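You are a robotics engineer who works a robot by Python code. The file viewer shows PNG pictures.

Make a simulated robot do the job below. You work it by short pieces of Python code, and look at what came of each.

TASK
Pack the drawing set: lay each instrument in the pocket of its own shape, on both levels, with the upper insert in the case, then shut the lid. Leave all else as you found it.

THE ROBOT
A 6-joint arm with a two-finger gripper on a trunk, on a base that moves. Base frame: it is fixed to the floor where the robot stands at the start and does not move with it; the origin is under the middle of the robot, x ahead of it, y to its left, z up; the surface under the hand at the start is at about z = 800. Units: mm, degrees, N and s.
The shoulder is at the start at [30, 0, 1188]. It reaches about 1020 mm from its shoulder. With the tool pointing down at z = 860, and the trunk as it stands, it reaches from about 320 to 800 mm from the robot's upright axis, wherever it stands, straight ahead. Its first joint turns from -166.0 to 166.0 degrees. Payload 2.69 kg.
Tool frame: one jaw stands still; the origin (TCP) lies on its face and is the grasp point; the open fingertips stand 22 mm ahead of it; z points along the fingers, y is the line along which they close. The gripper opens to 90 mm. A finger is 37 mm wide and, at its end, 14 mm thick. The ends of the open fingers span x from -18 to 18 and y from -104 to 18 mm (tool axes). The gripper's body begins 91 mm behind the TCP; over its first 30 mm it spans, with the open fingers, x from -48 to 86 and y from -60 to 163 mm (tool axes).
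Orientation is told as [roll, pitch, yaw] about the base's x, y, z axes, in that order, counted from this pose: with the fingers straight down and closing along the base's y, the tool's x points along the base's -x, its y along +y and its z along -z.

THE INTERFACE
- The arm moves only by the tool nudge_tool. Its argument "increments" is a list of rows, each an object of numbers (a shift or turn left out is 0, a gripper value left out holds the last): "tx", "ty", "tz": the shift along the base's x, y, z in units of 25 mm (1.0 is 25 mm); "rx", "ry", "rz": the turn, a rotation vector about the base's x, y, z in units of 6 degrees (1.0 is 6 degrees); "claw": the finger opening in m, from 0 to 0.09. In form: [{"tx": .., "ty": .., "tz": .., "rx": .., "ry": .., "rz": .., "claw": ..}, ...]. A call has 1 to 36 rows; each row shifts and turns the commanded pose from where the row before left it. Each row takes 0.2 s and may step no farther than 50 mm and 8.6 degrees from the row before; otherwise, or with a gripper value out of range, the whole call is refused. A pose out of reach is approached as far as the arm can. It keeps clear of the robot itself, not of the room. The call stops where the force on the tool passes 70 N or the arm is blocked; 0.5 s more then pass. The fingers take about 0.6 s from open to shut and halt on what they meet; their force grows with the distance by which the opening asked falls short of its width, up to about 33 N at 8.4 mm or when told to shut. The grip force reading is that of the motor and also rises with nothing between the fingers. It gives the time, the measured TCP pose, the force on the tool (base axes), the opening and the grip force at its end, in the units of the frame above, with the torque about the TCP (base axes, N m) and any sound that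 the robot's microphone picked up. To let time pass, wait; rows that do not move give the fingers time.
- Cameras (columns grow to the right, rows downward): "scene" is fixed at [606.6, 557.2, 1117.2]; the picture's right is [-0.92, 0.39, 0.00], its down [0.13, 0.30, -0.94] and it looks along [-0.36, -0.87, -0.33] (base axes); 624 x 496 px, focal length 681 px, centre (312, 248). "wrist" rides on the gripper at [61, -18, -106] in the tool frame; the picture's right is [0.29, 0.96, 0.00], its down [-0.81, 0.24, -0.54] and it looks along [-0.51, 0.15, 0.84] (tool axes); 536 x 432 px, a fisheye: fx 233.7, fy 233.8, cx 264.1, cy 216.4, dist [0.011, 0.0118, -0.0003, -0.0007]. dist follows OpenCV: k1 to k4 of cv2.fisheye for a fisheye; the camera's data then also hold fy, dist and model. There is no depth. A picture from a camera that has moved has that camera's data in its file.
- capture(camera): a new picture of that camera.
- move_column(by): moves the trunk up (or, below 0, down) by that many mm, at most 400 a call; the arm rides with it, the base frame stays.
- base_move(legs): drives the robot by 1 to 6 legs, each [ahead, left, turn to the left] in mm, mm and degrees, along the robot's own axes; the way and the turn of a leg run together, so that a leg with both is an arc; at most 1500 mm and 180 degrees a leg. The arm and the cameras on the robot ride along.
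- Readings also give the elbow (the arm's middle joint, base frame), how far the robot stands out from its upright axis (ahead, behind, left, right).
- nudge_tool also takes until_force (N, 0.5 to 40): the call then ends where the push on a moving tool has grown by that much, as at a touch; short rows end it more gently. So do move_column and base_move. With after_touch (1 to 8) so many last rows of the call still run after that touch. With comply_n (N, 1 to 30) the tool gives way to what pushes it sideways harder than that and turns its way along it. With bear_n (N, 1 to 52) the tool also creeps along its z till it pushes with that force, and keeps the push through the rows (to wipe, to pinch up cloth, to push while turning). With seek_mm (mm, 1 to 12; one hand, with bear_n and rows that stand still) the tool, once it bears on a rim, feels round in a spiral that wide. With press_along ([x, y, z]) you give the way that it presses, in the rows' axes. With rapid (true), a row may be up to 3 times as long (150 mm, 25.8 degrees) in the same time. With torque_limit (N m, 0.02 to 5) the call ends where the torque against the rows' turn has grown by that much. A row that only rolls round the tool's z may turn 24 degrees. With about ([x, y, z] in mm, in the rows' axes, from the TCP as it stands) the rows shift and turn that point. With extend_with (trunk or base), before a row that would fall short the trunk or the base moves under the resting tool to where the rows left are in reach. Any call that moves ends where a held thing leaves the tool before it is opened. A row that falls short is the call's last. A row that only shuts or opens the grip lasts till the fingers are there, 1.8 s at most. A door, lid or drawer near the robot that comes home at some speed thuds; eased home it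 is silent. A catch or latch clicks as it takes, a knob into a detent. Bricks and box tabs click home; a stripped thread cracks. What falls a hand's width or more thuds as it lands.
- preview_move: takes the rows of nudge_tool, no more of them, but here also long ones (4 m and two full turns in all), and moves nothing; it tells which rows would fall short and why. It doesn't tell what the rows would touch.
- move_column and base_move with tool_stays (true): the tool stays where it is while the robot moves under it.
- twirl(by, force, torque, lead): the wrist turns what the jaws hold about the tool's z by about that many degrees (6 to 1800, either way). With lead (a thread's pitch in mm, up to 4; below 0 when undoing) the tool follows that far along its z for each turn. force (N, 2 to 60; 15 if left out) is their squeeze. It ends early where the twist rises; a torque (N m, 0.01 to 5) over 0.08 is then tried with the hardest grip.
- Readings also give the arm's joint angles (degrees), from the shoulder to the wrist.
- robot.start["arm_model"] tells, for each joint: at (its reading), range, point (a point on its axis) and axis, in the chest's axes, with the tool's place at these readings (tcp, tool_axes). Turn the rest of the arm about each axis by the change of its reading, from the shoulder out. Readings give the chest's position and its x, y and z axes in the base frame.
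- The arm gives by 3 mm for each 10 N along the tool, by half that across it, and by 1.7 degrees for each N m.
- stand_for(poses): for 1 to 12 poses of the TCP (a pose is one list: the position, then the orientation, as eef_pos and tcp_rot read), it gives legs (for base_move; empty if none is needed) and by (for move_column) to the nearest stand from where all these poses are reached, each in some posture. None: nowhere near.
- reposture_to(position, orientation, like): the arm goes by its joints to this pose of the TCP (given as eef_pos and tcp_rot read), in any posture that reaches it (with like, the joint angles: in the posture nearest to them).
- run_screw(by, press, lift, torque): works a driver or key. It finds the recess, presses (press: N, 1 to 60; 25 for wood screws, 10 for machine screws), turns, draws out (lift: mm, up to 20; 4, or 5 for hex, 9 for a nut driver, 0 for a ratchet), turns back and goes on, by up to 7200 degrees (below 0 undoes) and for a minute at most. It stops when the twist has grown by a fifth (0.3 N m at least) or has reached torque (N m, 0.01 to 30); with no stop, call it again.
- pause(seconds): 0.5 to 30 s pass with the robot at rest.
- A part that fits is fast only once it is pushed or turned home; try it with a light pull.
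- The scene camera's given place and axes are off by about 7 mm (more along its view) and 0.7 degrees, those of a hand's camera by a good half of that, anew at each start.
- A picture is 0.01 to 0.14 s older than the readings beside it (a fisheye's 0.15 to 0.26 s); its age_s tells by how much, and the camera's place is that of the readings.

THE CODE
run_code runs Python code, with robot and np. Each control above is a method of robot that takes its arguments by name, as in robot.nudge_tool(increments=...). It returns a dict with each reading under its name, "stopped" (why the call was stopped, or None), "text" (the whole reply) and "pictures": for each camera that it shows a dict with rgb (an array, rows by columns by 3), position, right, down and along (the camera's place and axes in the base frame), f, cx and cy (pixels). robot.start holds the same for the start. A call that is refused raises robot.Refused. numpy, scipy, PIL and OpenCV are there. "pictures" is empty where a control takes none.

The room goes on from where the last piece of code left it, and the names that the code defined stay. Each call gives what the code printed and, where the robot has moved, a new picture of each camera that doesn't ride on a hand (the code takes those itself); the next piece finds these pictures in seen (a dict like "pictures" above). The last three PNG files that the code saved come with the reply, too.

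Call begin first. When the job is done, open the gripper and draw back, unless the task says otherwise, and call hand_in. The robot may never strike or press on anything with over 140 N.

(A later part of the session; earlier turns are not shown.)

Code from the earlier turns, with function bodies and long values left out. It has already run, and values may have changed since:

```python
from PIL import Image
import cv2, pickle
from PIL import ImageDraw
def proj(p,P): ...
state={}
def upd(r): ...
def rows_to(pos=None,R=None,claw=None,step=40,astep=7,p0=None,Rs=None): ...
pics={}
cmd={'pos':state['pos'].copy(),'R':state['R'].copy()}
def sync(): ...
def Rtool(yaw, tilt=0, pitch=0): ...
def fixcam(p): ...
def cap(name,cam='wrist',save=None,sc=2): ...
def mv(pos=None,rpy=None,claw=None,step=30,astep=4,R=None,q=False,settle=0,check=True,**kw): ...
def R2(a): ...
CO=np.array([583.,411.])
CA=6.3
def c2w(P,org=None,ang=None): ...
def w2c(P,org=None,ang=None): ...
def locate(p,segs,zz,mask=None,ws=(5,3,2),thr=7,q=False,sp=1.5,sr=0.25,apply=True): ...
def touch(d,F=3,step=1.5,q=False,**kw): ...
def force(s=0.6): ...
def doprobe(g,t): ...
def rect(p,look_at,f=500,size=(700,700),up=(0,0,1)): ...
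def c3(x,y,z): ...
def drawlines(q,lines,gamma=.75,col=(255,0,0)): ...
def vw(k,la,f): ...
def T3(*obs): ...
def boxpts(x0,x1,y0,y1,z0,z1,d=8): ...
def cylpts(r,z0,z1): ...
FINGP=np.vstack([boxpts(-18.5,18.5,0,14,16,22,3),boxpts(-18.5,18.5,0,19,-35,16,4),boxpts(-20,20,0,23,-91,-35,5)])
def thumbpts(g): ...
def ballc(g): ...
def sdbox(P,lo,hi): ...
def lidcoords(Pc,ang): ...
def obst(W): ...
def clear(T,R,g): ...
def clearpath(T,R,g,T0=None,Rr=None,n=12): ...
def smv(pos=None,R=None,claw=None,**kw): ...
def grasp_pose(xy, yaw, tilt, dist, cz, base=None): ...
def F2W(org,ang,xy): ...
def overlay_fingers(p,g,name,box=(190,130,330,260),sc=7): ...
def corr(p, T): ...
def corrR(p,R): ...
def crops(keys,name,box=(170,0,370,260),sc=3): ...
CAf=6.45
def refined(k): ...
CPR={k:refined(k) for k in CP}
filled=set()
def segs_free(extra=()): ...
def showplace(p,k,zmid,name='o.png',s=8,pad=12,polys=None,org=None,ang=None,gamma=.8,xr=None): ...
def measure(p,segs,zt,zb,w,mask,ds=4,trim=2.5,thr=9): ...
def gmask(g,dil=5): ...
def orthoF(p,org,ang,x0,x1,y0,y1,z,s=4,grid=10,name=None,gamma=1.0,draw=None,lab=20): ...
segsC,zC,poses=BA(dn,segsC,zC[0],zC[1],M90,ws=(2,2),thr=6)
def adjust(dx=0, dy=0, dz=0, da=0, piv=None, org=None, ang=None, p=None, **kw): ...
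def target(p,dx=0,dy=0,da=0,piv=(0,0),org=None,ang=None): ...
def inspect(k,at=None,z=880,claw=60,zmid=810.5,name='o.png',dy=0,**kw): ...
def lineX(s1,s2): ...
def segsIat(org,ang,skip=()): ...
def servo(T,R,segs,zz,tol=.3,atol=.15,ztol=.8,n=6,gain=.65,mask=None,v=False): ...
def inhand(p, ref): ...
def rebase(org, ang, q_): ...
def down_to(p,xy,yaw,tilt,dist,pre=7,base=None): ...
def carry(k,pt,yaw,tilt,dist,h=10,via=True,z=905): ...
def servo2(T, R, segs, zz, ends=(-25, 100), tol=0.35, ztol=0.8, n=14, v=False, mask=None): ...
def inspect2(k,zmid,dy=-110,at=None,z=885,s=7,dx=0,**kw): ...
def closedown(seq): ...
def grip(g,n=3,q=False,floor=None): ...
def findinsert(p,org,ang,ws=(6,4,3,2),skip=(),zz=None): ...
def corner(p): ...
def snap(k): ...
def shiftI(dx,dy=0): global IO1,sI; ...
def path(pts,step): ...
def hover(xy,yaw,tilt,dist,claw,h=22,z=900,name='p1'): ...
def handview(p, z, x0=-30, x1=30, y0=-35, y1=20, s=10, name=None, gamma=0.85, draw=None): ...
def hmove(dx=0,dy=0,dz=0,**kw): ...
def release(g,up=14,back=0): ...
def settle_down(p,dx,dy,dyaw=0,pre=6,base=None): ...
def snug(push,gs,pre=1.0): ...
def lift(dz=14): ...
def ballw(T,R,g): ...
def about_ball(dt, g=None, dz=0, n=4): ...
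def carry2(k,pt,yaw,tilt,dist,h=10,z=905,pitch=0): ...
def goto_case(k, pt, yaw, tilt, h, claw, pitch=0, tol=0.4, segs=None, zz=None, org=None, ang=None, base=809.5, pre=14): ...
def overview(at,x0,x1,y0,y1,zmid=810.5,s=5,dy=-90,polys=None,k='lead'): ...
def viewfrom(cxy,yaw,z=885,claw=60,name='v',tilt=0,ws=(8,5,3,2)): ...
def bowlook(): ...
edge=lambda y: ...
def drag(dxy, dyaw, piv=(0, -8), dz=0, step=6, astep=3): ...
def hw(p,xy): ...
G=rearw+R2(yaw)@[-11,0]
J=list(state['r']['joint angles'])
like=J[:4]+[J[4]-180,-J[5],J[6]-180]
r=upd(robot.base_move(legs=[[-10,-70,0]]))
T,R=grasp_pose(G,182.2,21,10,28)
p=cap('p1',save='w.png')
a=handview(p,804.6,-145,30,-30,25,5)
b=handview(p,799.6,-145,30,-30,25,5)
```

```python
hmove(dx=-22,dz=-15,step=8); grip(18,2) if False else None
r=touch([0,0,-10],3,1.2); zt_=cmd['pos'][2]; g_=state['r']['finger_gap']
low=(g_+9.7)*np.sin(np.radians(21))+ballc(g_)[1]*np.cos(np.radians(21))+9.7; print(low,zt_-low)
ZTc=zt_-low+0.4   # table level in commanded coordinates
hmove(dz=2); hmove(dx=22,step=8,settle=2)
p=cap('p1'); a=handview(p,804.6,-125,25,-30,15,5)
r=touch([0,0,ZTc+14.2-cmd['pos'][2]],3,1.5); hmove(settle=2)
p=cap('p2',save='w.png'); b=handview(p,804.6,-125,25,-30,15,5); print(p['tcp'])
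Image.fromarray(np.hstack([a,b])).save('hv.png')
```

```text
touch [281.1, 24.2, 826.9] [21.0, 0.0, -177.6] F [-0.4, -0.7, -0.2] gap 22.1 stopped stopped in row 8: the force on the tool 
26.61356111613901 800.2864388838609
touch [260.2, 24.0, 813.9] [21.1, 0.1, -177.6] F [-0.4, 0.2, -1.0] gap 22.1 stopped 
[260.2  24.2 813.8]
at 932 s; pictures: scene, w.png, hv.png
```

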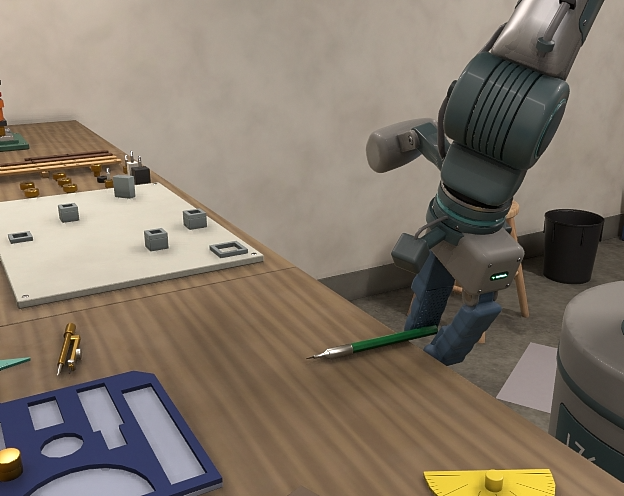

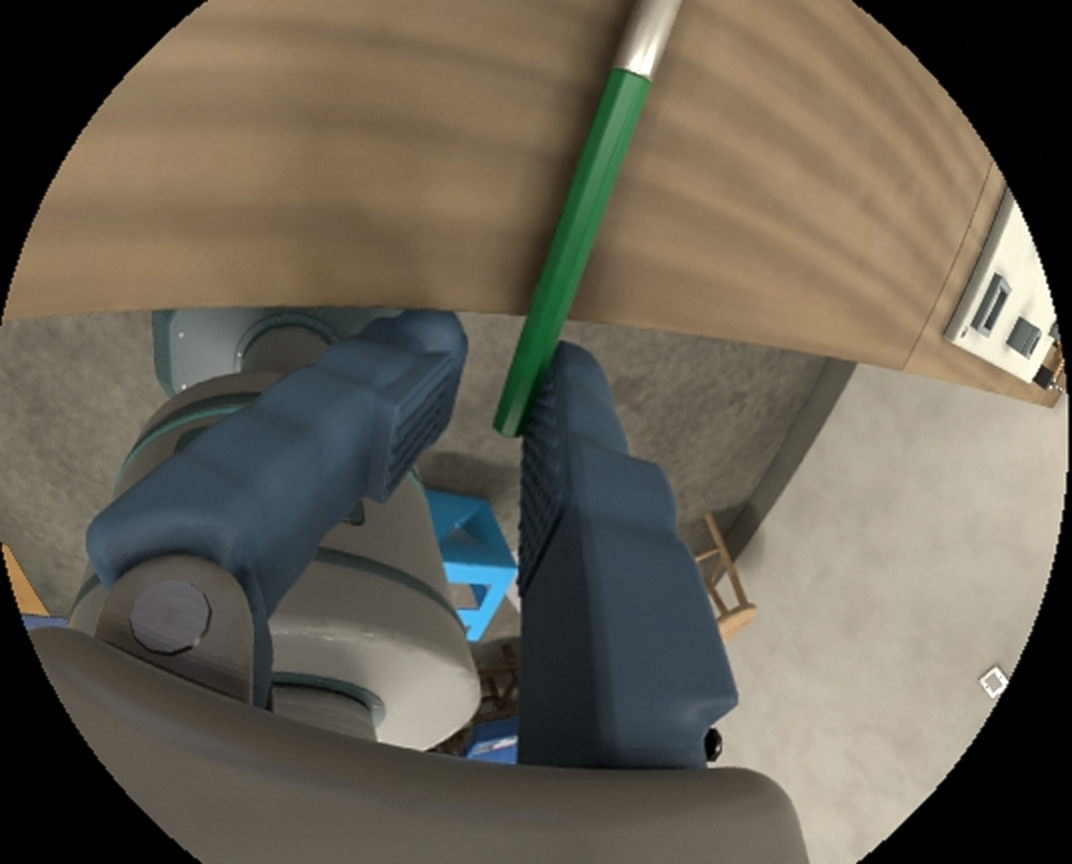

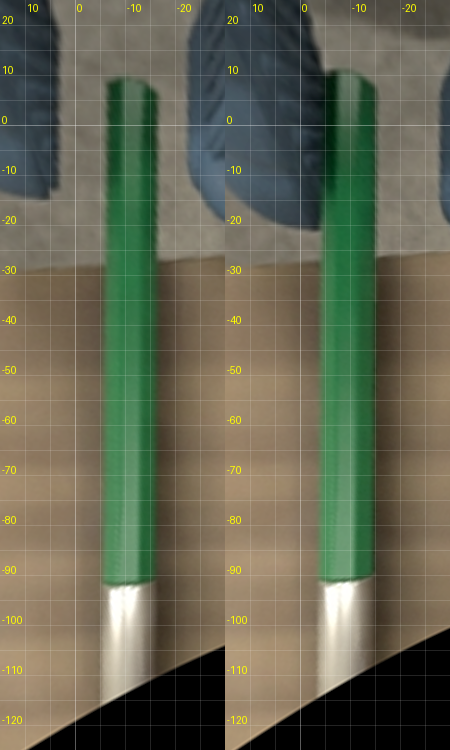

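```python
hmove(dx=0.6); grip(14,2); grip(8,2); grip(0,2)
p=cap('p3'); a=handview(p,804.6,-125,25,-30,15,5); print(p['tcp'])
hmove(dz=3,step=1); force(1.5); p=cap('p4',save='w.png'); b=handview(p,p['tcp'][2]-9.2,-125,25,-30,15,5); print(p['tcp'],state['r']['finger_gap'],state['r']['grasp_force'])
Image.fromarray(np.hstack([a,b])).save('hv.png')
```

```text
grip: gap 13.9 force 0.1 F [0.0, 0.0, -0.7] pos [259.4, 24.2, 813.9] None
grip: gap 10.0 force 6.0 F [-0.4, 0.1, 0.4] pos [259.3, 24.5, 813.9] None
grip: gap 9.3 force 31.6 F [-0.2, -0.6, 0.0] pos [259.0, 24.5, 813.9] None
[259.   24.5 813.9]
[258.3  22.7 817.1] 9.3 31.5
at 938 s; pictures: scene, w.png, hv.png
```

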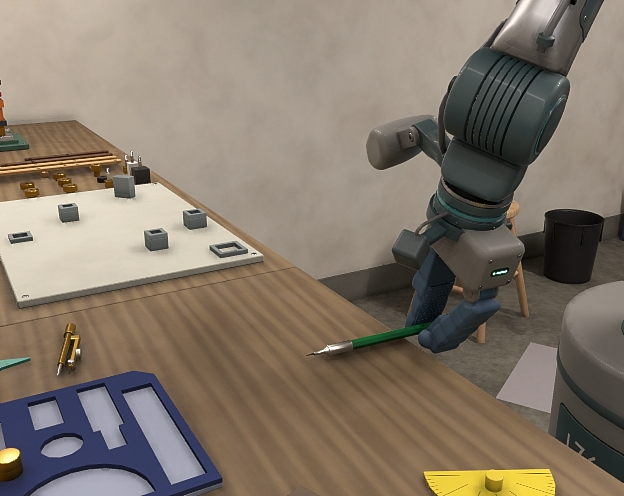

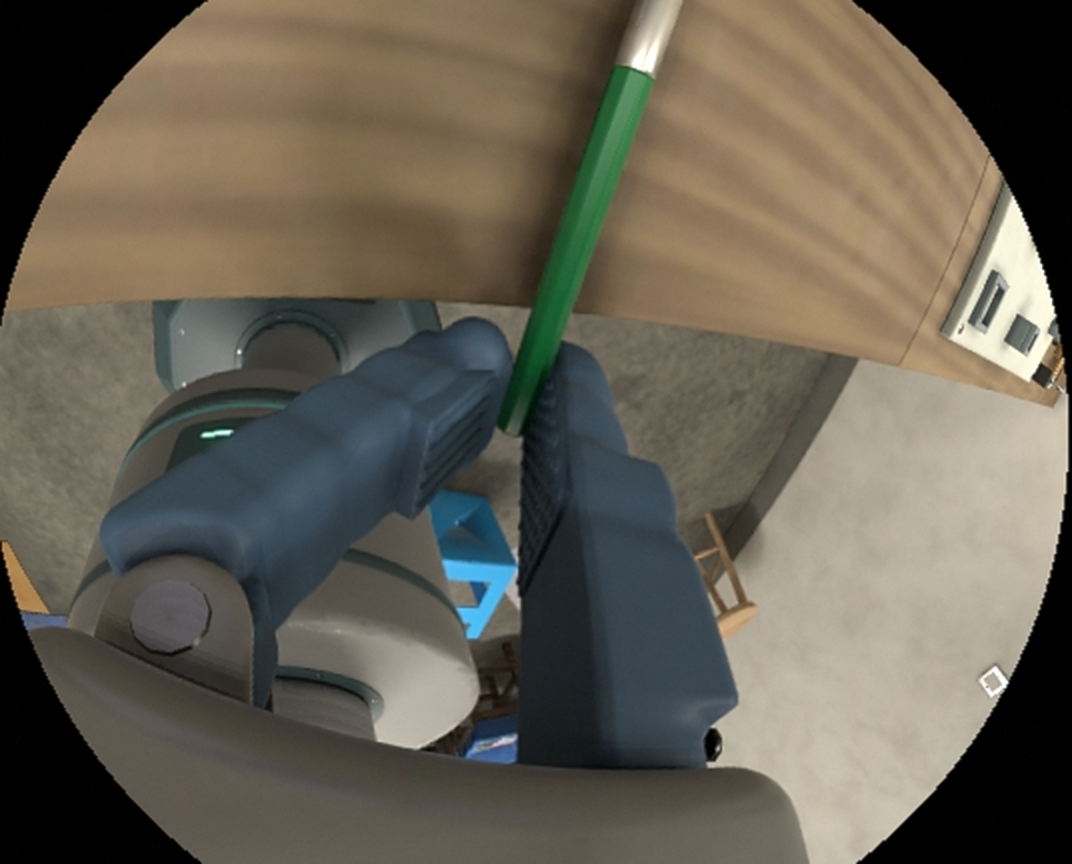

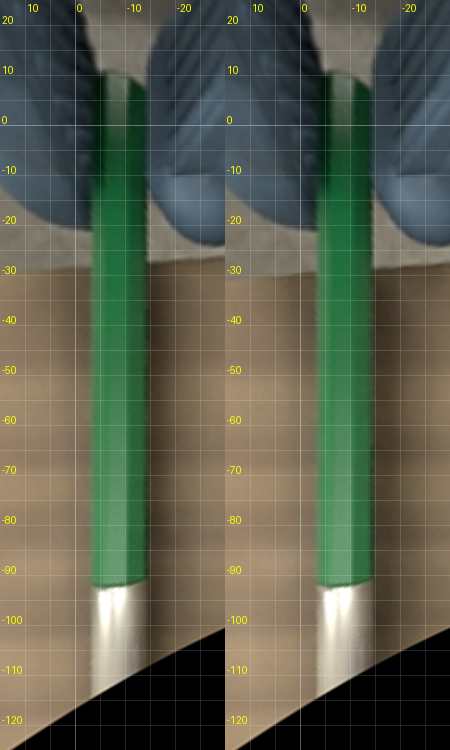

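```python
HZ=14.2
hmove(dz=12,step=3); hmove(dx=-50,dz=10,step=8); p=cap('p4'); a=handview(p,p['tcp'][2]-9.2,-125,25,-30,15,5)
mv([430,100,880],R=Rtool(150,21),q=True,step=15,astep=3)
mv([500,200,890],R=Rtool(CAf,21),q=True,step=15,astep=3.5,settle=1)
p=cap('p4'); b=handview(p,p['tcp'][2]-9.2,-125,25,-30,15,5); print(state['r']['finger_gap'],state['r']['grasp_force'],p['J'])
Image.fromarray(np.hstack([a,b])).save('hv.png')
T,R=grasp_pose(c2w((63,28.5)),CAf,21,9.3,2,base=809.5)
for dz in (0,30,60): print(clearpath(T+[0,0,dz],R,14,T0=T+[0,0,dz],Rr=R,n=2))
print(robot.preview_move(increments=rows_to(T+[0,0,50],R,None,25,6,cmd['pos'],cmd['R']))['text'])
```

```text
9.3 30.9 [-0.7, 26.8, 0.0, 97.5, 24.2, 60.2, -18.8]
({'lid': 1.7}, {'back': 2.5, 'table': 9.6})
({'lid': 8.4}, {})
({'lid': 15.2}, {})
every row is in reach
at 953 s; pictures: scene, hv.png
```

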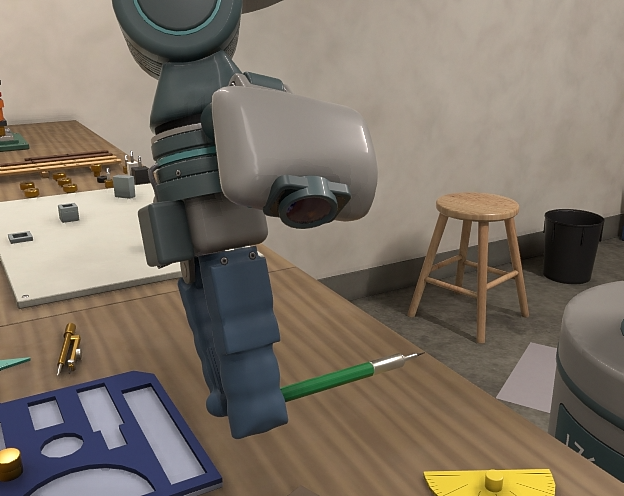

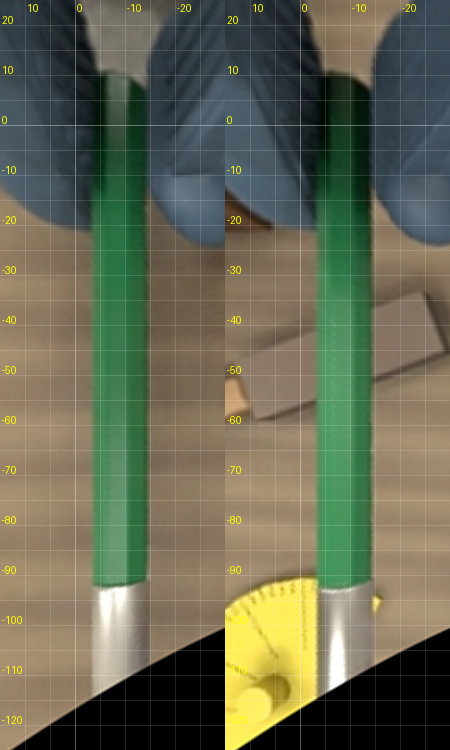

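```python
R=Rtool(CAf,21,-4.5)
R00=Rtool(0,21); PT=lambda xh,yh,dzb: R00.T@(22*R00[:,2]*[1,1,0]+[xh,yh,-dzb])   # hand-view point -> tool frame (dzb: below the TCP)
Prear=PT(8,-8.5,9.2); Pfront=PT(-119,-8.5,9.2); print(Prear,Pfront)
def pose_for(Ptool,cxy,z,R): return np.r_[c2w(cxy),z]-R@Ptool
def lowest(T,R,g): return (FINGP@R.T+T)[:,2].min(),(thumbpts(g)@R.T+T)[:,2].min()
T=pose_for(Prear,(70.8,28.6+0.8),830,R); T[2]+=809.5+1.2-min(lowest(T,R,11))
print(T,lowest(T,R,9.3),(T+R@Prear)[2]-5-809.5,(T+R@Pfront)[2]-5-809.5,clearpath(T,R,14,T0=T,Rr=R,n=2))
smv([560,400,895],R,q=True,step=15); smv(T+[-12,0,50],R,q=True,step=15); mv(T+[-6,0,28],settle=2,step=10)
p=cap('q0',save='w.png'); locate(p,segs_free(['green']),zC,thr=5,ws=(10,6,4,3,2),sp=4,sr=.5)
showplace(p,'green',(p['tcp']+p['R']@(Prear+Pfront)/2)[2],s=5,pad=25)
```

```text
[-8.         -3.87198209  8.36821927] [119.          -3.87198209   8.36821927]
[641.43494689 447.62664247 832.95565149] (np.float64(811.0287030058531), np.float64(811.7149951744942)) 9.911684783694795 -0.05262037374143347 ({'lid': 8.3}, {'back': 2.4, 'table': 9.5})
t 959.6 pos [637.7, 446.7, 859.1] rot [21.3, -4.7, 6.2] err [ 2.3 -0.9 -1.9] [ 0.3 -0.2 -0.2] F [-0.2, 0.7, -0.5] gap 9.3 grip 31.1 J [22.0, 63.1, 4.7] stopped None 
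loc n 126 inl 126 med 0.08 dv [ 0.32  0.17 -1.62  0.03  0.04 -0.38] sd [0.33 0.13 0.25] TCP [638.02 446.87 857.48]
at 960 s; pictures: scene, w.png, o.png
```

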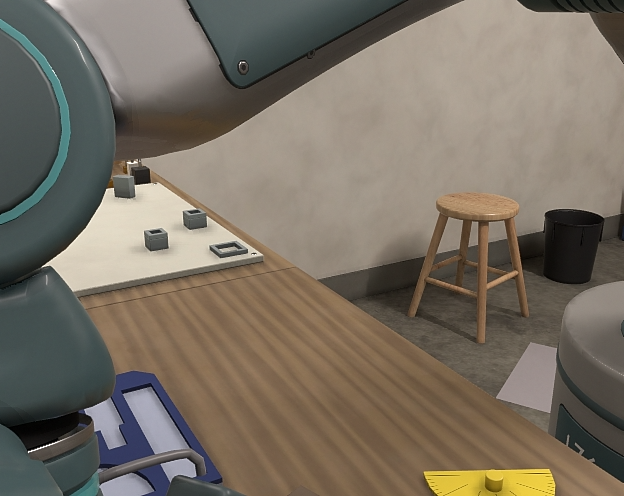

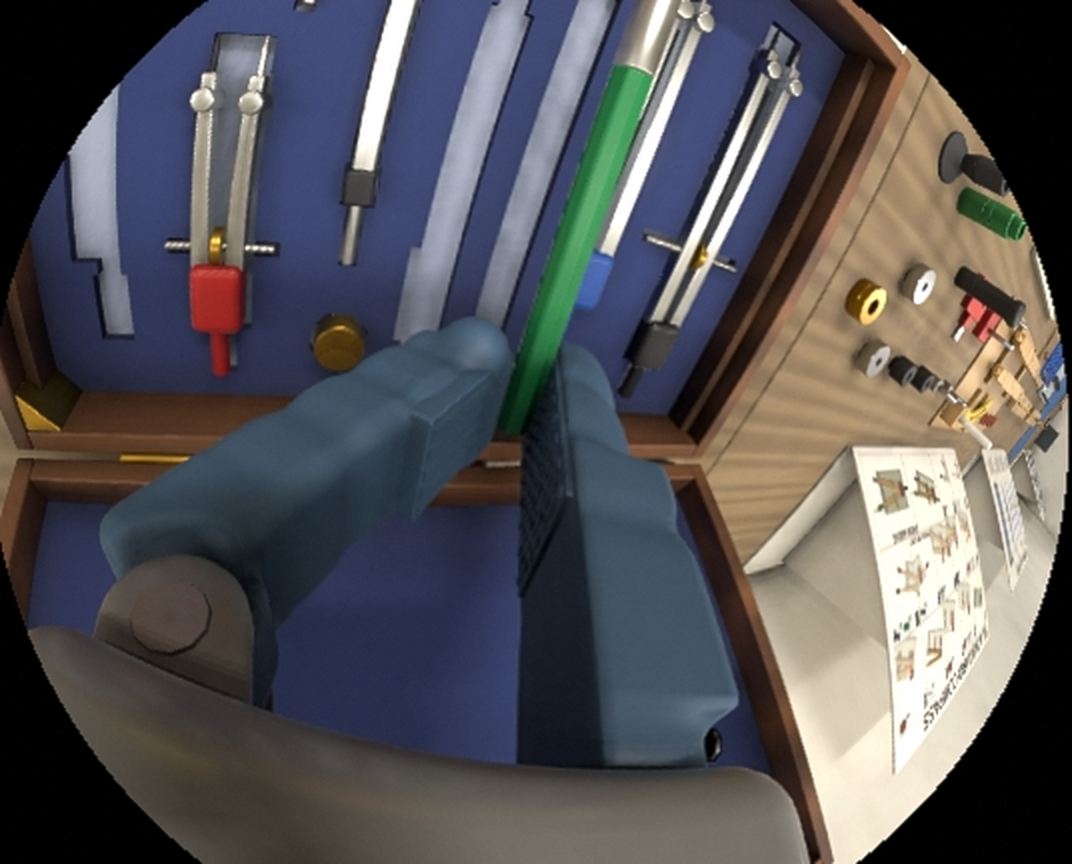

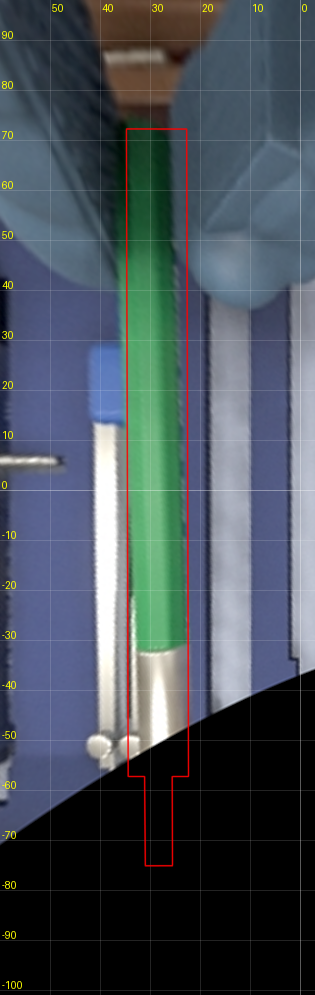

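```python
def showaxis(p,k,P1,P2,s=6,pad=12,name=None,gamma=.8,polys=None,org=None,ang=None):
    A=p['tcp']+p['R']@P1; B=p['tcp']+p['R']@P2; a=w2c(A,org,ang); b=w2c(B,org,ang)
    P=(polys or CPR)[k]; x0,y0=np.floor(P.min(0)-pad); x1,y1=np.ceil(P.max(0)+pad)
    xs=x1-(np.arange(int((x1-x0)*s))+.5)/s; ys=y1-(np.arange(int((y1-y0)*s))+.5)/s
    X,Y=np.meshgrid(xs,ys,indexing='ij'); Zz=A[2]+(X-a[0])*(B[2]-A[2])/(b[0]-a[0])
    W=np.stack([X,Y],-1)@R2(CA if ang is None else ang).T+np.array(CO if org is None else org)
    uv=proj(p,np.concatenate([W,Zz[...,None]],-1)).astype(np.float32)
    im=cv2.remap(p['rgb'],uv[...,0],uv[...,1],cv2.INTER_CUBIC); im=(255*(im/255.)**gamma).astype(np.uint8)
    I=Image.fromarray(im); d=ImageDraw.Draw(I,'RGBA')
    for x in np.arange(np.ceil(x0/10)*10,x1,10): d.line([(0,(x1-x)*s),(I.width,(x1-x)*s)],fill=(255,255,255,50)); d.text((2,(x1-x)*s-11),'%d'%x,fill=(255,255,0,255))
    for y in np.arange(np.ceil(y0/10)*10,y1,10): d.line([((y1-y)*s,0),((y1-y)*s,I.height)],fill=(255,255,255,50)); d.text(((y1-y)*s+2,2),'%d'%y,fill=(255,255,0,255))
    im=np.array(I); pts=np.c_[(y1-P[:,1])*s-.5,(x1-P[:,0])*s-.5]
    cv2.polylines(im,[(pts*16).round().astype(np.int32)],True,(255,0,0),1,cv2.LINE_AA,4)
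    print('ends',a.round(1),round(A[2],1),b.round(1),round(B[2],1))
    if name: Image.fromarray(im).save(name)
    return im
sg=segs_free(['green'])
mv(corr(p,T+[0,0,9]),R=corrR(p,R),q=True,step=6,settle=2)
p=servo2(T+[0,0,9],R,sg,zC,ends=(-8,119),tol=.4,n=6)
showaxis(p,'green',Prear,Pfront,name='o.png',s=7)
```

```text
servo 6 worst 1.02 [0.69 0.06 0.39] [ 0.14 -0.15 -0.3 ] F [-0.1, 0.2, -0.4]
ends [70.1 29.4] 833.0 [-56.5  28.4] 823.4
at 965 s; pictures: scene, o.png
```

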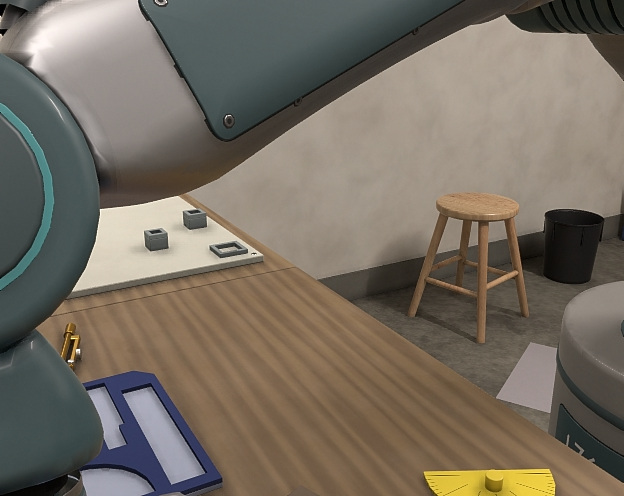

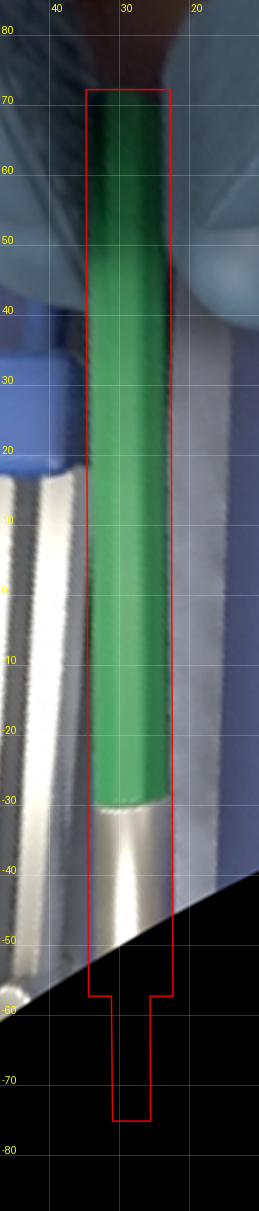

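```python
r=touch([0.3,0,-8.5],3,1.5)
T2=T+[0.2,0,0.5]
if not r['stopped']: p=servo2(T2,R,sg,zC,ends=(-8,119),tol=.45,n=6)
else: p=cap('q'); locate(p,sg,zC,thr=5); print(p['tcp']-T)
print(force())
a=showaxis(p,'green',Prear,Pfront,s=6)
Image.fromarray(a).save('o.png')
```

```text
touch [642.8, 447.1, 835.5] [20.7, -4.2, 7.3] F [0.2, -0.3, -0.5] gap 9.3 stopped 
  servo 2 worst 0.36 [-0.07  0.24  0.61] [ 0.31 -0.15  0.18] F [-1.2, 0.9, 0.3]
(array([ 0.6, -0.4, -0.5]), array([-0.01,  0.  ,  0.  ]))
ends [71.  29.1] 824.3 [-55.6  29.1] 814.7
at 969 s; pictures: scene, o.png
```

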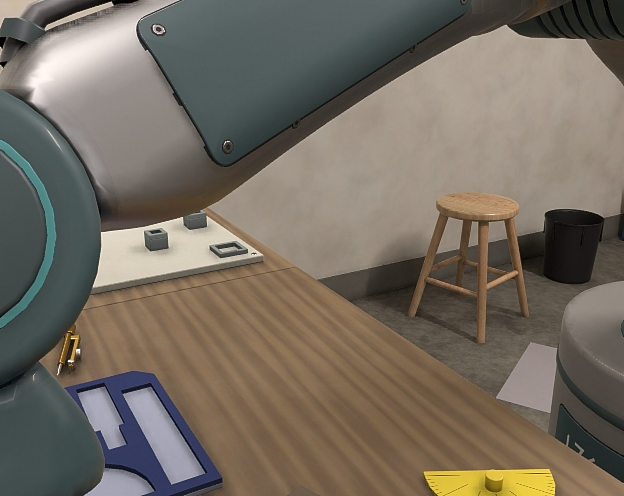

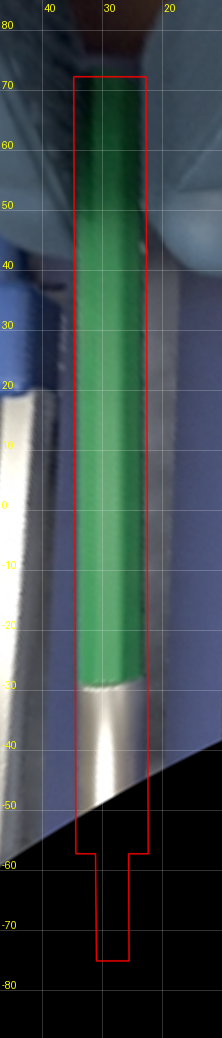

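```python
grip(13.2,2,floor=790); p=cap('q5',save='w.png')
hmove(dz=14,dx=-2,step=4,settle=0); mv(cmd['pos']+[-20,0,35],q=True)
def look2(x0,x1,y0,y1,zmid,c1,c2,s=5,yaw=CAf+90,claw=50,z=890):
    p=viewfrom(c1,yaw,z=z,claw=claw); a=orthoF(p,CO,CA,x0,x1,y0,y1,zmid,s,draw=list(CPR.values()),gamma=.8,lab=10)
    p2=viewfrom(c2,yaw,z=z,name='v2',claw=claw); b=orthoF(p2,CO,CA,x0,x1,y0,y1,zmid,s,draw=list(CPR.values()),gamma=.8,lab=10)
    Image.fromarray(np.hstack([a,b])).save('o.png')
    for q_ in (p,p2): print(w2c(q_['position']).round(1),round(q_['position'][2]-zmid,1))
mv([580,420,900],R=Rtool(CAf+30),q=True)
look2(-90,90,-10,70,810.5,(5,35),(15,-45),z=895)
```

```text
grip: gap 13.3 force 0.1 F [0.0, 0.2, -0.9] pos [643.0, 448.7, 835.1] None
loc n 182 inl 99 med 0.36 dv [-6.92  2.57 12.46 -0.01 -0.09 -0.32] sd [0.98 0.5  0.92] TCP [552.98 508.77 906.06]
loc n 224 inl 186 med 0.11 dv [-0.09 -0.39 -1.89 -0.42  0.03 -0.5 ] sd [0.37 0.44 0.32] TCP [576.01 427.31 893.21]
[-0.5 37.9] 201.4
[ 14.  -44.9] 188.9
at 978 s; pictures: scene, w.png, o.png
```

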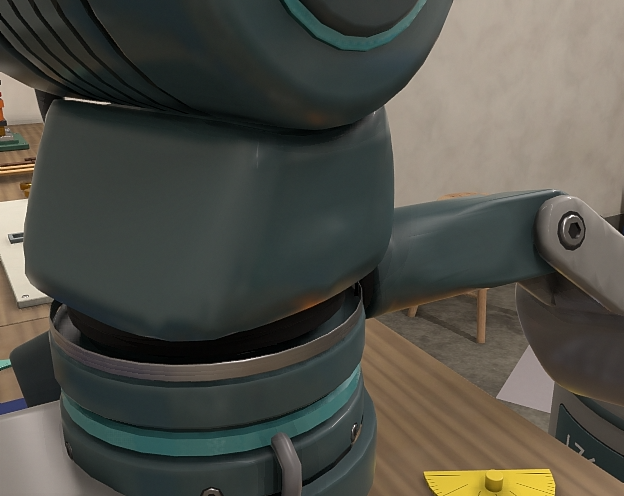

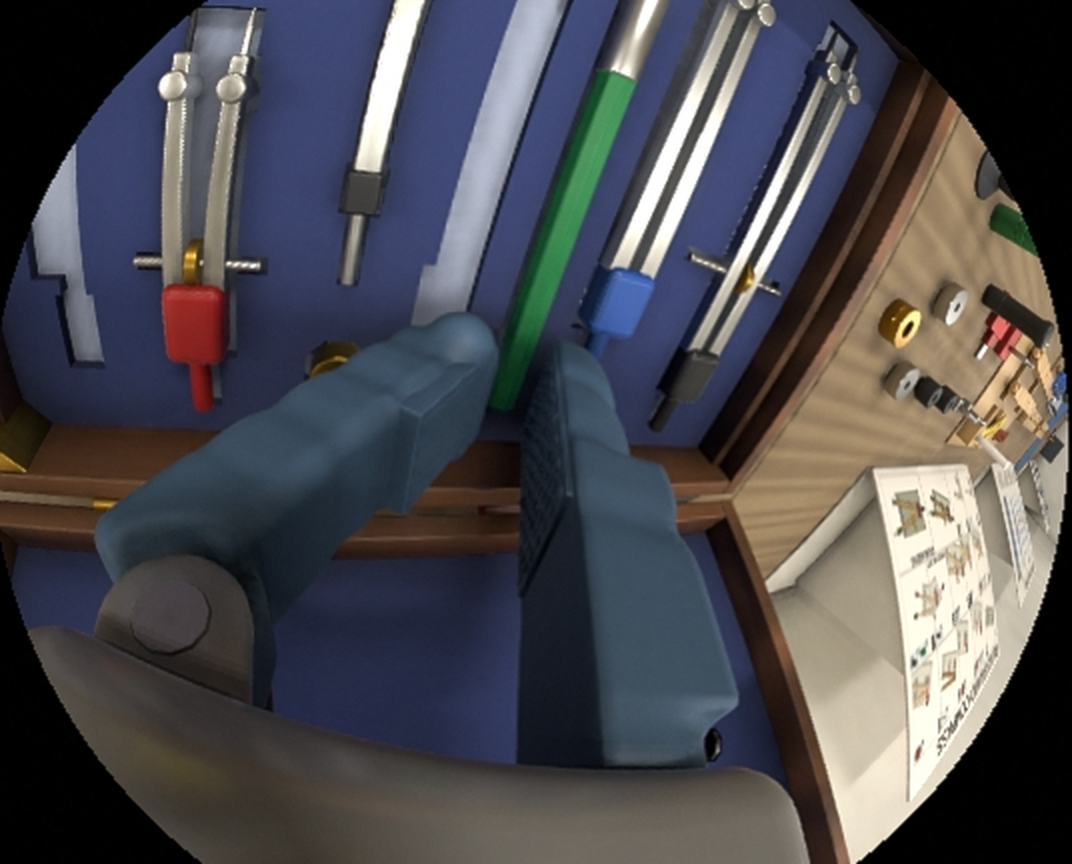

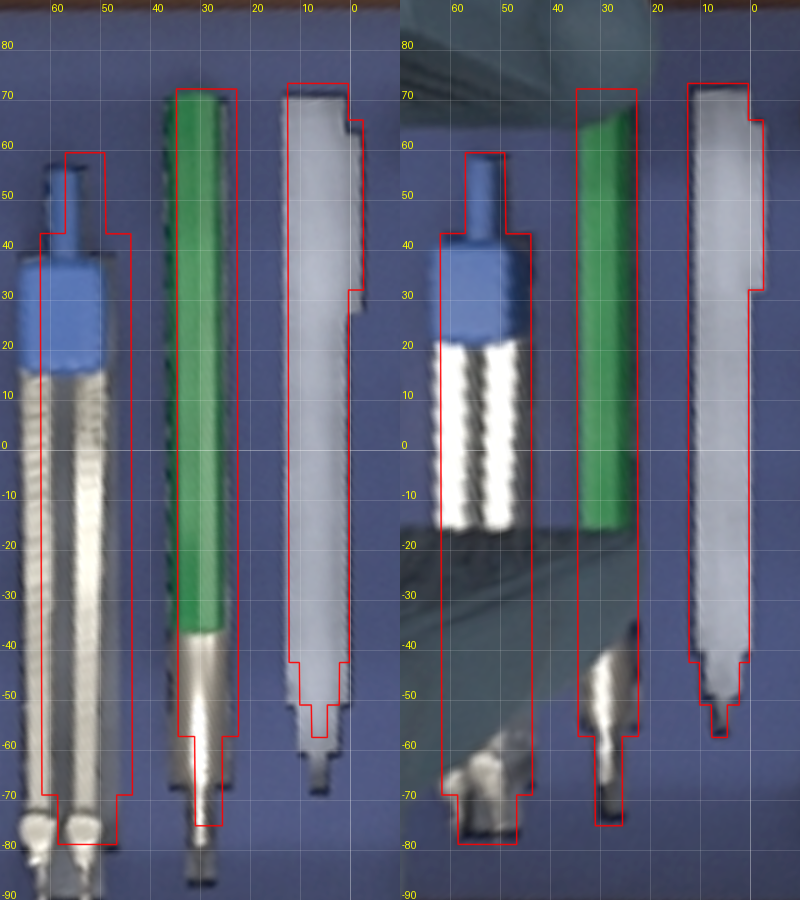

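```python
filled.add('green')
p=pics['v']; p['tcp']=p['tcp0'].copy(); p['R']=p['R0'].copy(); fixcam(p)
locate(p,segs_free(['green']),zC,thr=5,ws=(3,2,2),sp=1,sr=.3)
orthoF(p,CO,CA,-90,90,-10,70,810.5,5,draw=list(CPR.values()),gamma=.8,lab=10,name='o.png')
print(set((s_.get('name'),s_['kind']) for s_ in segs_free([])))
smv([540,200,930],Rtool(90),q=True)
p=hover((593,-75),88,0,30,70,h=40,z=915)
handview(p,804.6,-60,70,-60,0,9,name='hv.png')
```

```text
loc n 118 inl 116 med 0.08 dv [ 0.04  2.02 -3.04 -0.67 -0.13 -0.49] sd [0.67 0.54 0.83] TCP [559.94 508.22 890.56]
{('red', 'pocket'), ('wall', 'wall'), ('drop', 'pocket')}
t 985.3 pos [563.1, -73.3, 861.2] rot [0.3, 0.0, 87.7] err [ 0.1  0.7 -0.4] [ 0.   0.3 -0.3] F [1.2, 0.5, 0.0] gap 69.6 grip 0.0 J [-0.1, 61.8, -104.6] stopped None
at 985 s; pictures: scene, o.png, w.png, hv.png
```

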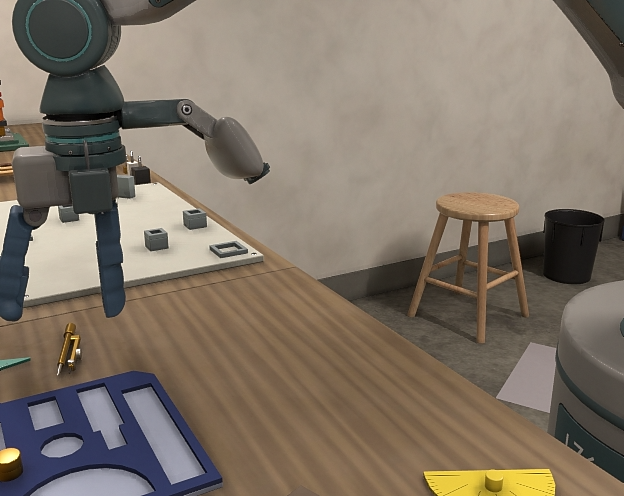

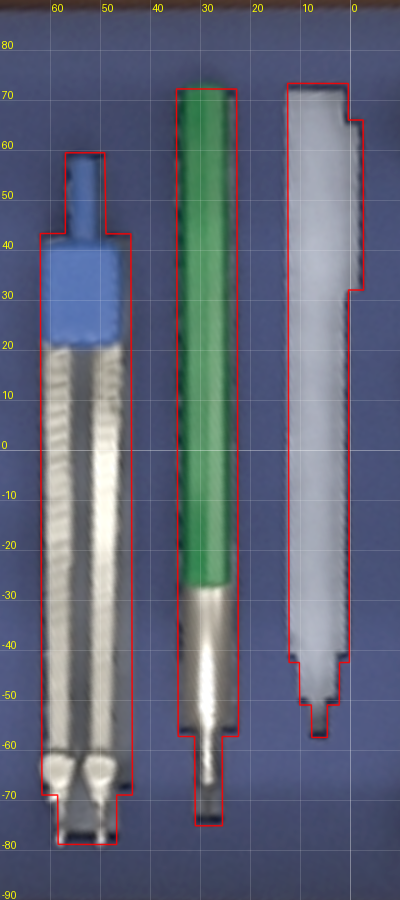

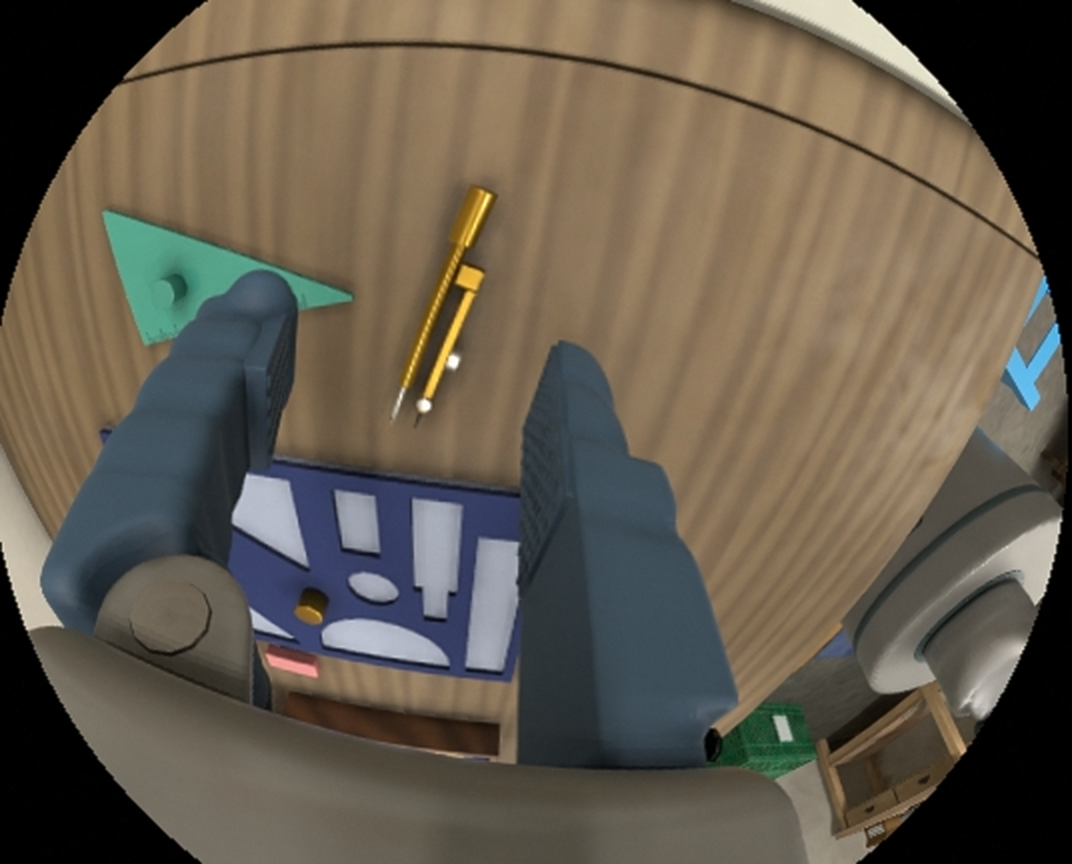

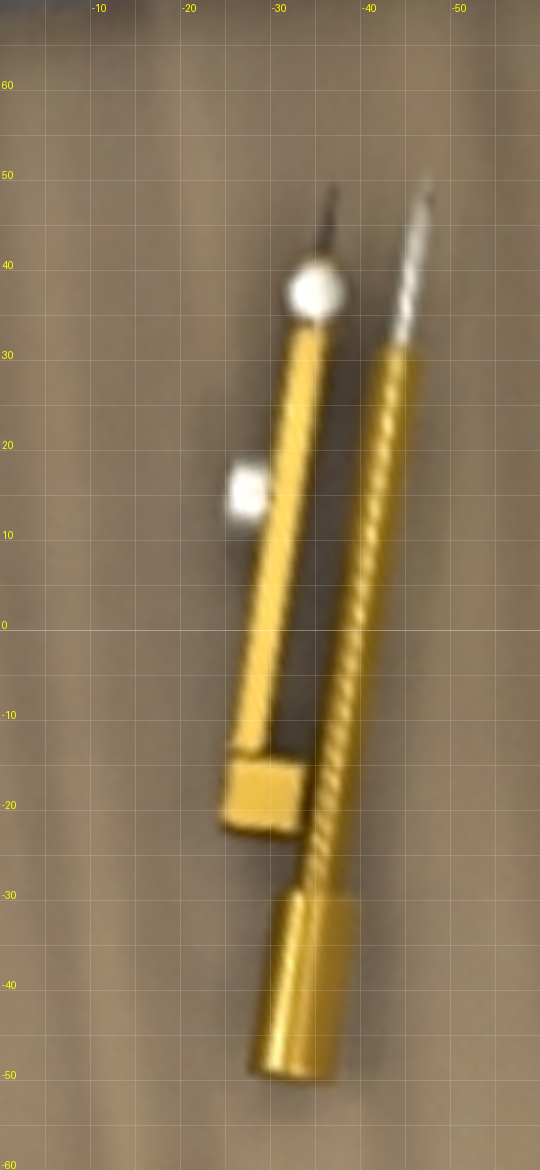

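```python
p=pics['p1']
kn=hw(p,(-49.5,-32.5)); tp=hw(p,(50,-47.3)); u=(tp-kn)/np.linalg.norm(tp-kn); dyaw=np.degrees(np.arctan2(u[1],u[0])); print(kn,tp,dyaw)
Gd=kn+u*(67.7-7)   # point on the main rod at case x=7
mv(cmd['pos']+[0,0,40],q=True)
r=upd(robot.base_move(legs=[[-75,0,0]])); sync(); print(r['robot x, y, heading'] if 'robot x, y, heading' in r else r['text'])
p=hover(Gd,dyaw,20,22,29,h=28,z=895)
handview(p,804.6,-70,50,-40,10,8,name='hv.png')
```

```text
[ 593.47219571 -124.05978299] [612.25338611 -25.2338912 ] 79.23964304945045
[-147.0, 108.8, -0.1]
Traceback (most recent call last):
  File "code150", line 6, in <module>
    p=hover(Gd,dyaw,20,22,29,h=28,z=895)
  File "code64", line 7, in hover
    smv(np.r_[T[:2],z],R,claw=claw,q=True,astep=3.5)
    ~~~^^^^^^^^^^^^^^^^^^^^^^^^^^^^^^^^^^^^^^^^^^^^^
  File "code29", line 45, in smv
    return mv(pos,R=R,claw=claw,**kw)
  File "code19", line 24, in mv
    if 'every row is in reach' not in tx: raise Short(tx)
                                          ^^^^^^^^^^^^^^^
Short: would fall short: row 3, 4 (row 3: the arm would meet the robot's body; short by 3.0 mm and 1.0 degrees; no clear posture reaches the last pose from here; it does with the base 100.0 mm ahead and 0.0 to the left; it does with the tool turned by [-6.0, -29.0, 0.0] degrees about the base axes; with extend_with the robot looks for a place from which the rows are in reach)
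at 988 s; pictures: scene
```

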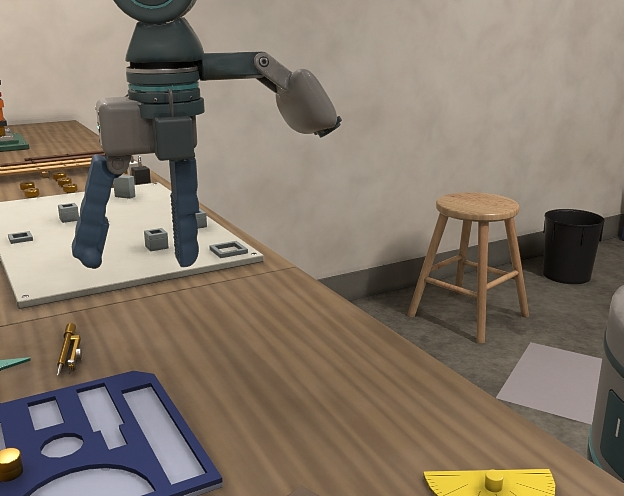

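```python
r=upd(robot.base_move(legs=[[85,0,0]])); sync(); print(r['robot x, y, heading'])
p=hover(Gd,dyaw,18,22,29,h=28,z=885)
handview(p,804.6,-70,50,-40,10,8,name='hv.png')
```

```text
[-57.1, 110.0, -0.1]
t 992.0 pos [592.0, -60.6, 844.1] rot [18.0, 0.0, 79.1] err [ 2.1  1.  -4.4] [-0.  -0.  -0.1] F [0.3, 0.4, -0.7] gap 28.8 grip 0.2 J [-1.3, 88.4, -93.7] stopped None
at 992 s; pictures: scene, w.png, hv.png
```

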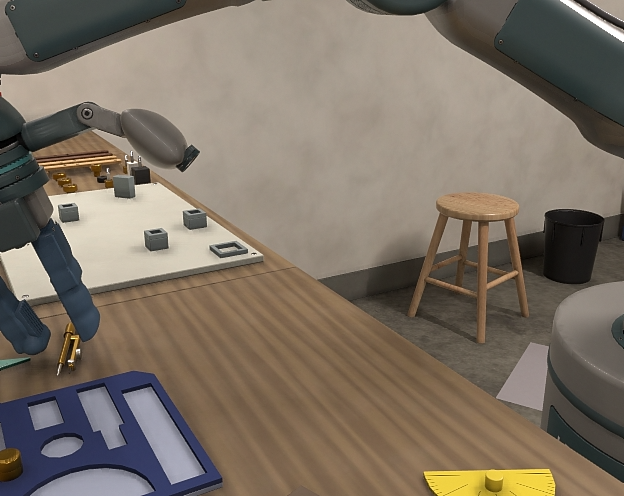

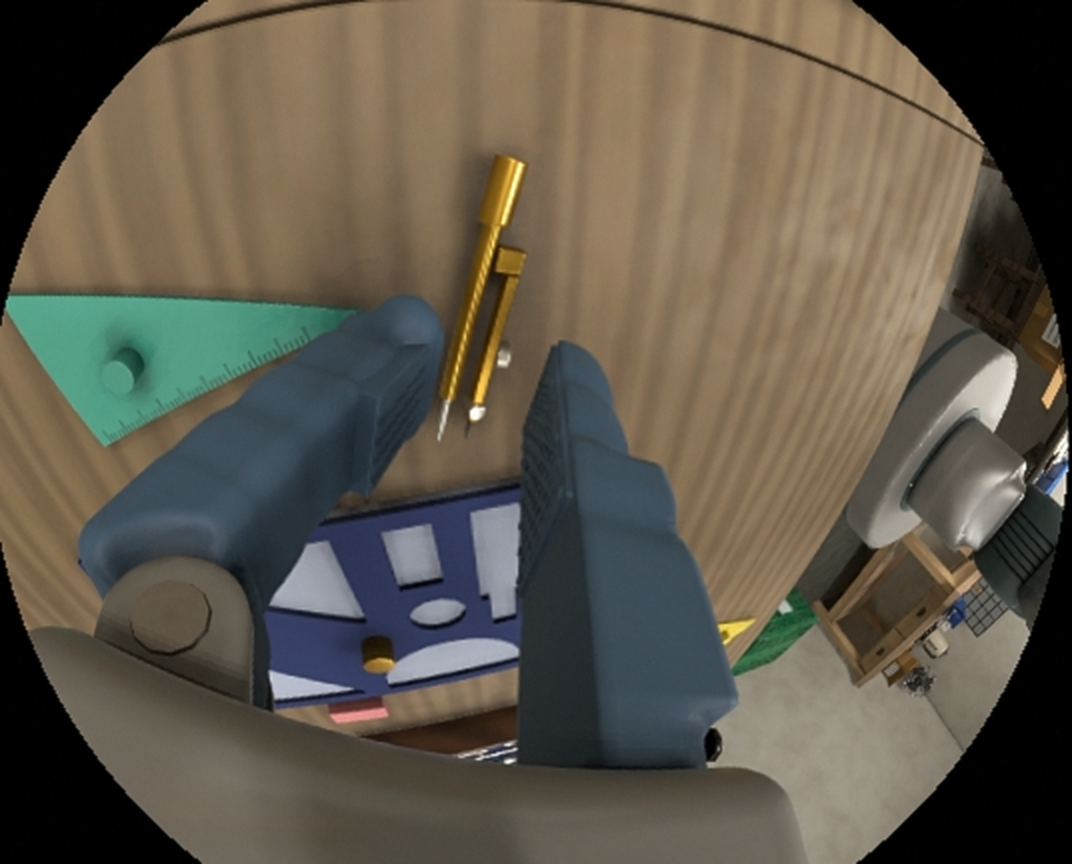

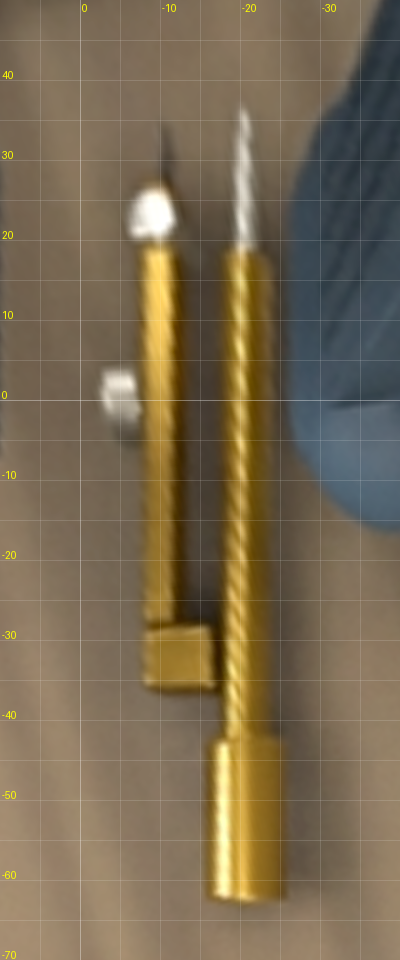

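```python
hmove(dx=-2.5,dy=1.0,dz=-10,step=6); grip(24,2); p=cap('p1')
r=touch([0,0,-14],3,1.5)
hmove(dz=1); hmove(dy=-2.2,step=1.2); grip(19.5,2); r=touch([0,0,-6],3,1.2)
p=cap('p2'); a=handview(p,804.6,-70,45,-35,10,7)
grip(14,2); r=touch([0,0,-3],2.5,1.0); print(force())
p=cap('p3'); b=handview(p,804.6,-70,45,-35,10,7); print(p['tcp'],state['r']['grasp_force'])
Image.fromarray(np.hstack([a,b])).save('hv.png')
```

```text
grip: gap 23.5 force 0.1 F [0.1, -0.1, -0.2] pos [589.3, -63.8, 837.4] None
touch [591.1, -62.6, 826.0] [18.0, 0.0, 79.0] F [-0.3, 1.2, 1.6] gap 23.1 stopped stopped in row 10: the force on the tool
grip: gap 19.5 force 0.0 F [0.9, -0.4, 0.1] pos [593.1, -63.8, 826.8] None
touch [594.0, -63.8, 823.2] [18.1, 0.0, 79.2] F [0.2, 1.8, 2.0] gap 18.9 stopped stopped in row 5: the force on the tool 
grip: gap 11.7 force 0.2 F [1.8, 0.2, 2.8] pos [592.7, -65.1, 824.5] None
touch [593.0, -65.3, 824.5] [18.0, -0.1, 79.2] F [-0.3, 0.5, 2.5] gap 11.7 stopped stopped in row 3: the force on the tool 
(array([ 0.6, -0.3,  2.9]), array([ 0.  , -0.01,  0.02]))
[593.  -65.3 824.5] 0.1
at 1003 s; pictures: scene, hv.png
```

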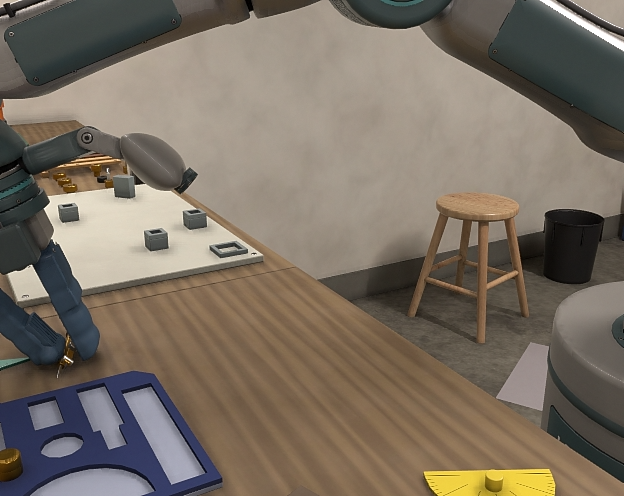

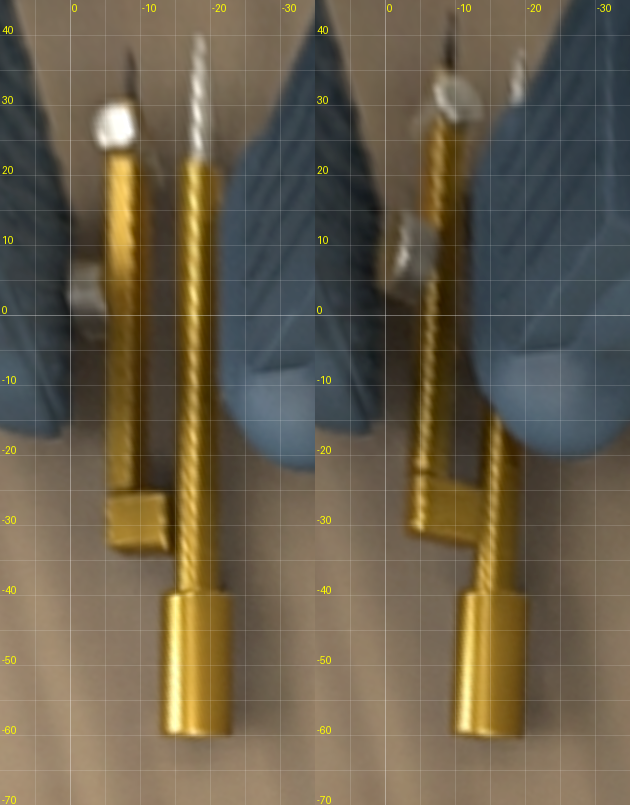

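```python
Image.fromarray(pics['p3']['rgb']).crop((190,40,330,260)).resize((700,1100),Image.BICUBIC).save('w.png')
hmove(dz=2.5); grip(24,2,floor=790); hmove(dz=8); 
p=cap('p2'); a=handview(p,804.6,-70,45,-35,10,7); c=p['tcp']+22*p['R'][:,2]; y0=np.degrees(np.arctan2(-p['R'][1,0],-p['R'][0,0]))
hmove(dz=15,step=8)
Gd=hw(p,(0,-18))
# side views with the hand across the compass
views=[]
for yw,off in ((-11,-30),):
    mv(cmd['pos']+[0,0,30],q=True)
    T,R=grasp_pose(Gd+R2(yw)@[45,0],yw,0,0,22); mv(T+[0,0,40],R=R,claw=70,q=True); 
    T,R=grasp_pose(Gd+R2(yw)@[-40,0],yw,0,35,14); mv(T+[0,0,40],R=R,q=True); mv(T,q=True,settle=2); views.append(cap('s1'))
v=rect(views[0],np.r_[Gd,804],f=1300,size=(1100,400))
Image.fromarray(np.vstack([v['rgb']])).save('o.png'); Image.fromarray(a).save('hv.png'); print(np.array(v['position'])-np.r_[Gd,804])
```

```text
grip: gap 23.6 force 0.1 F [0.4, 0.4, 0.0] pos [594.2, -64.1, 826.2] None
[-93.6593031   36.10844618 136.91937328]
at 1015 s; pictures: scene, w.png, o.png, hv.png
```

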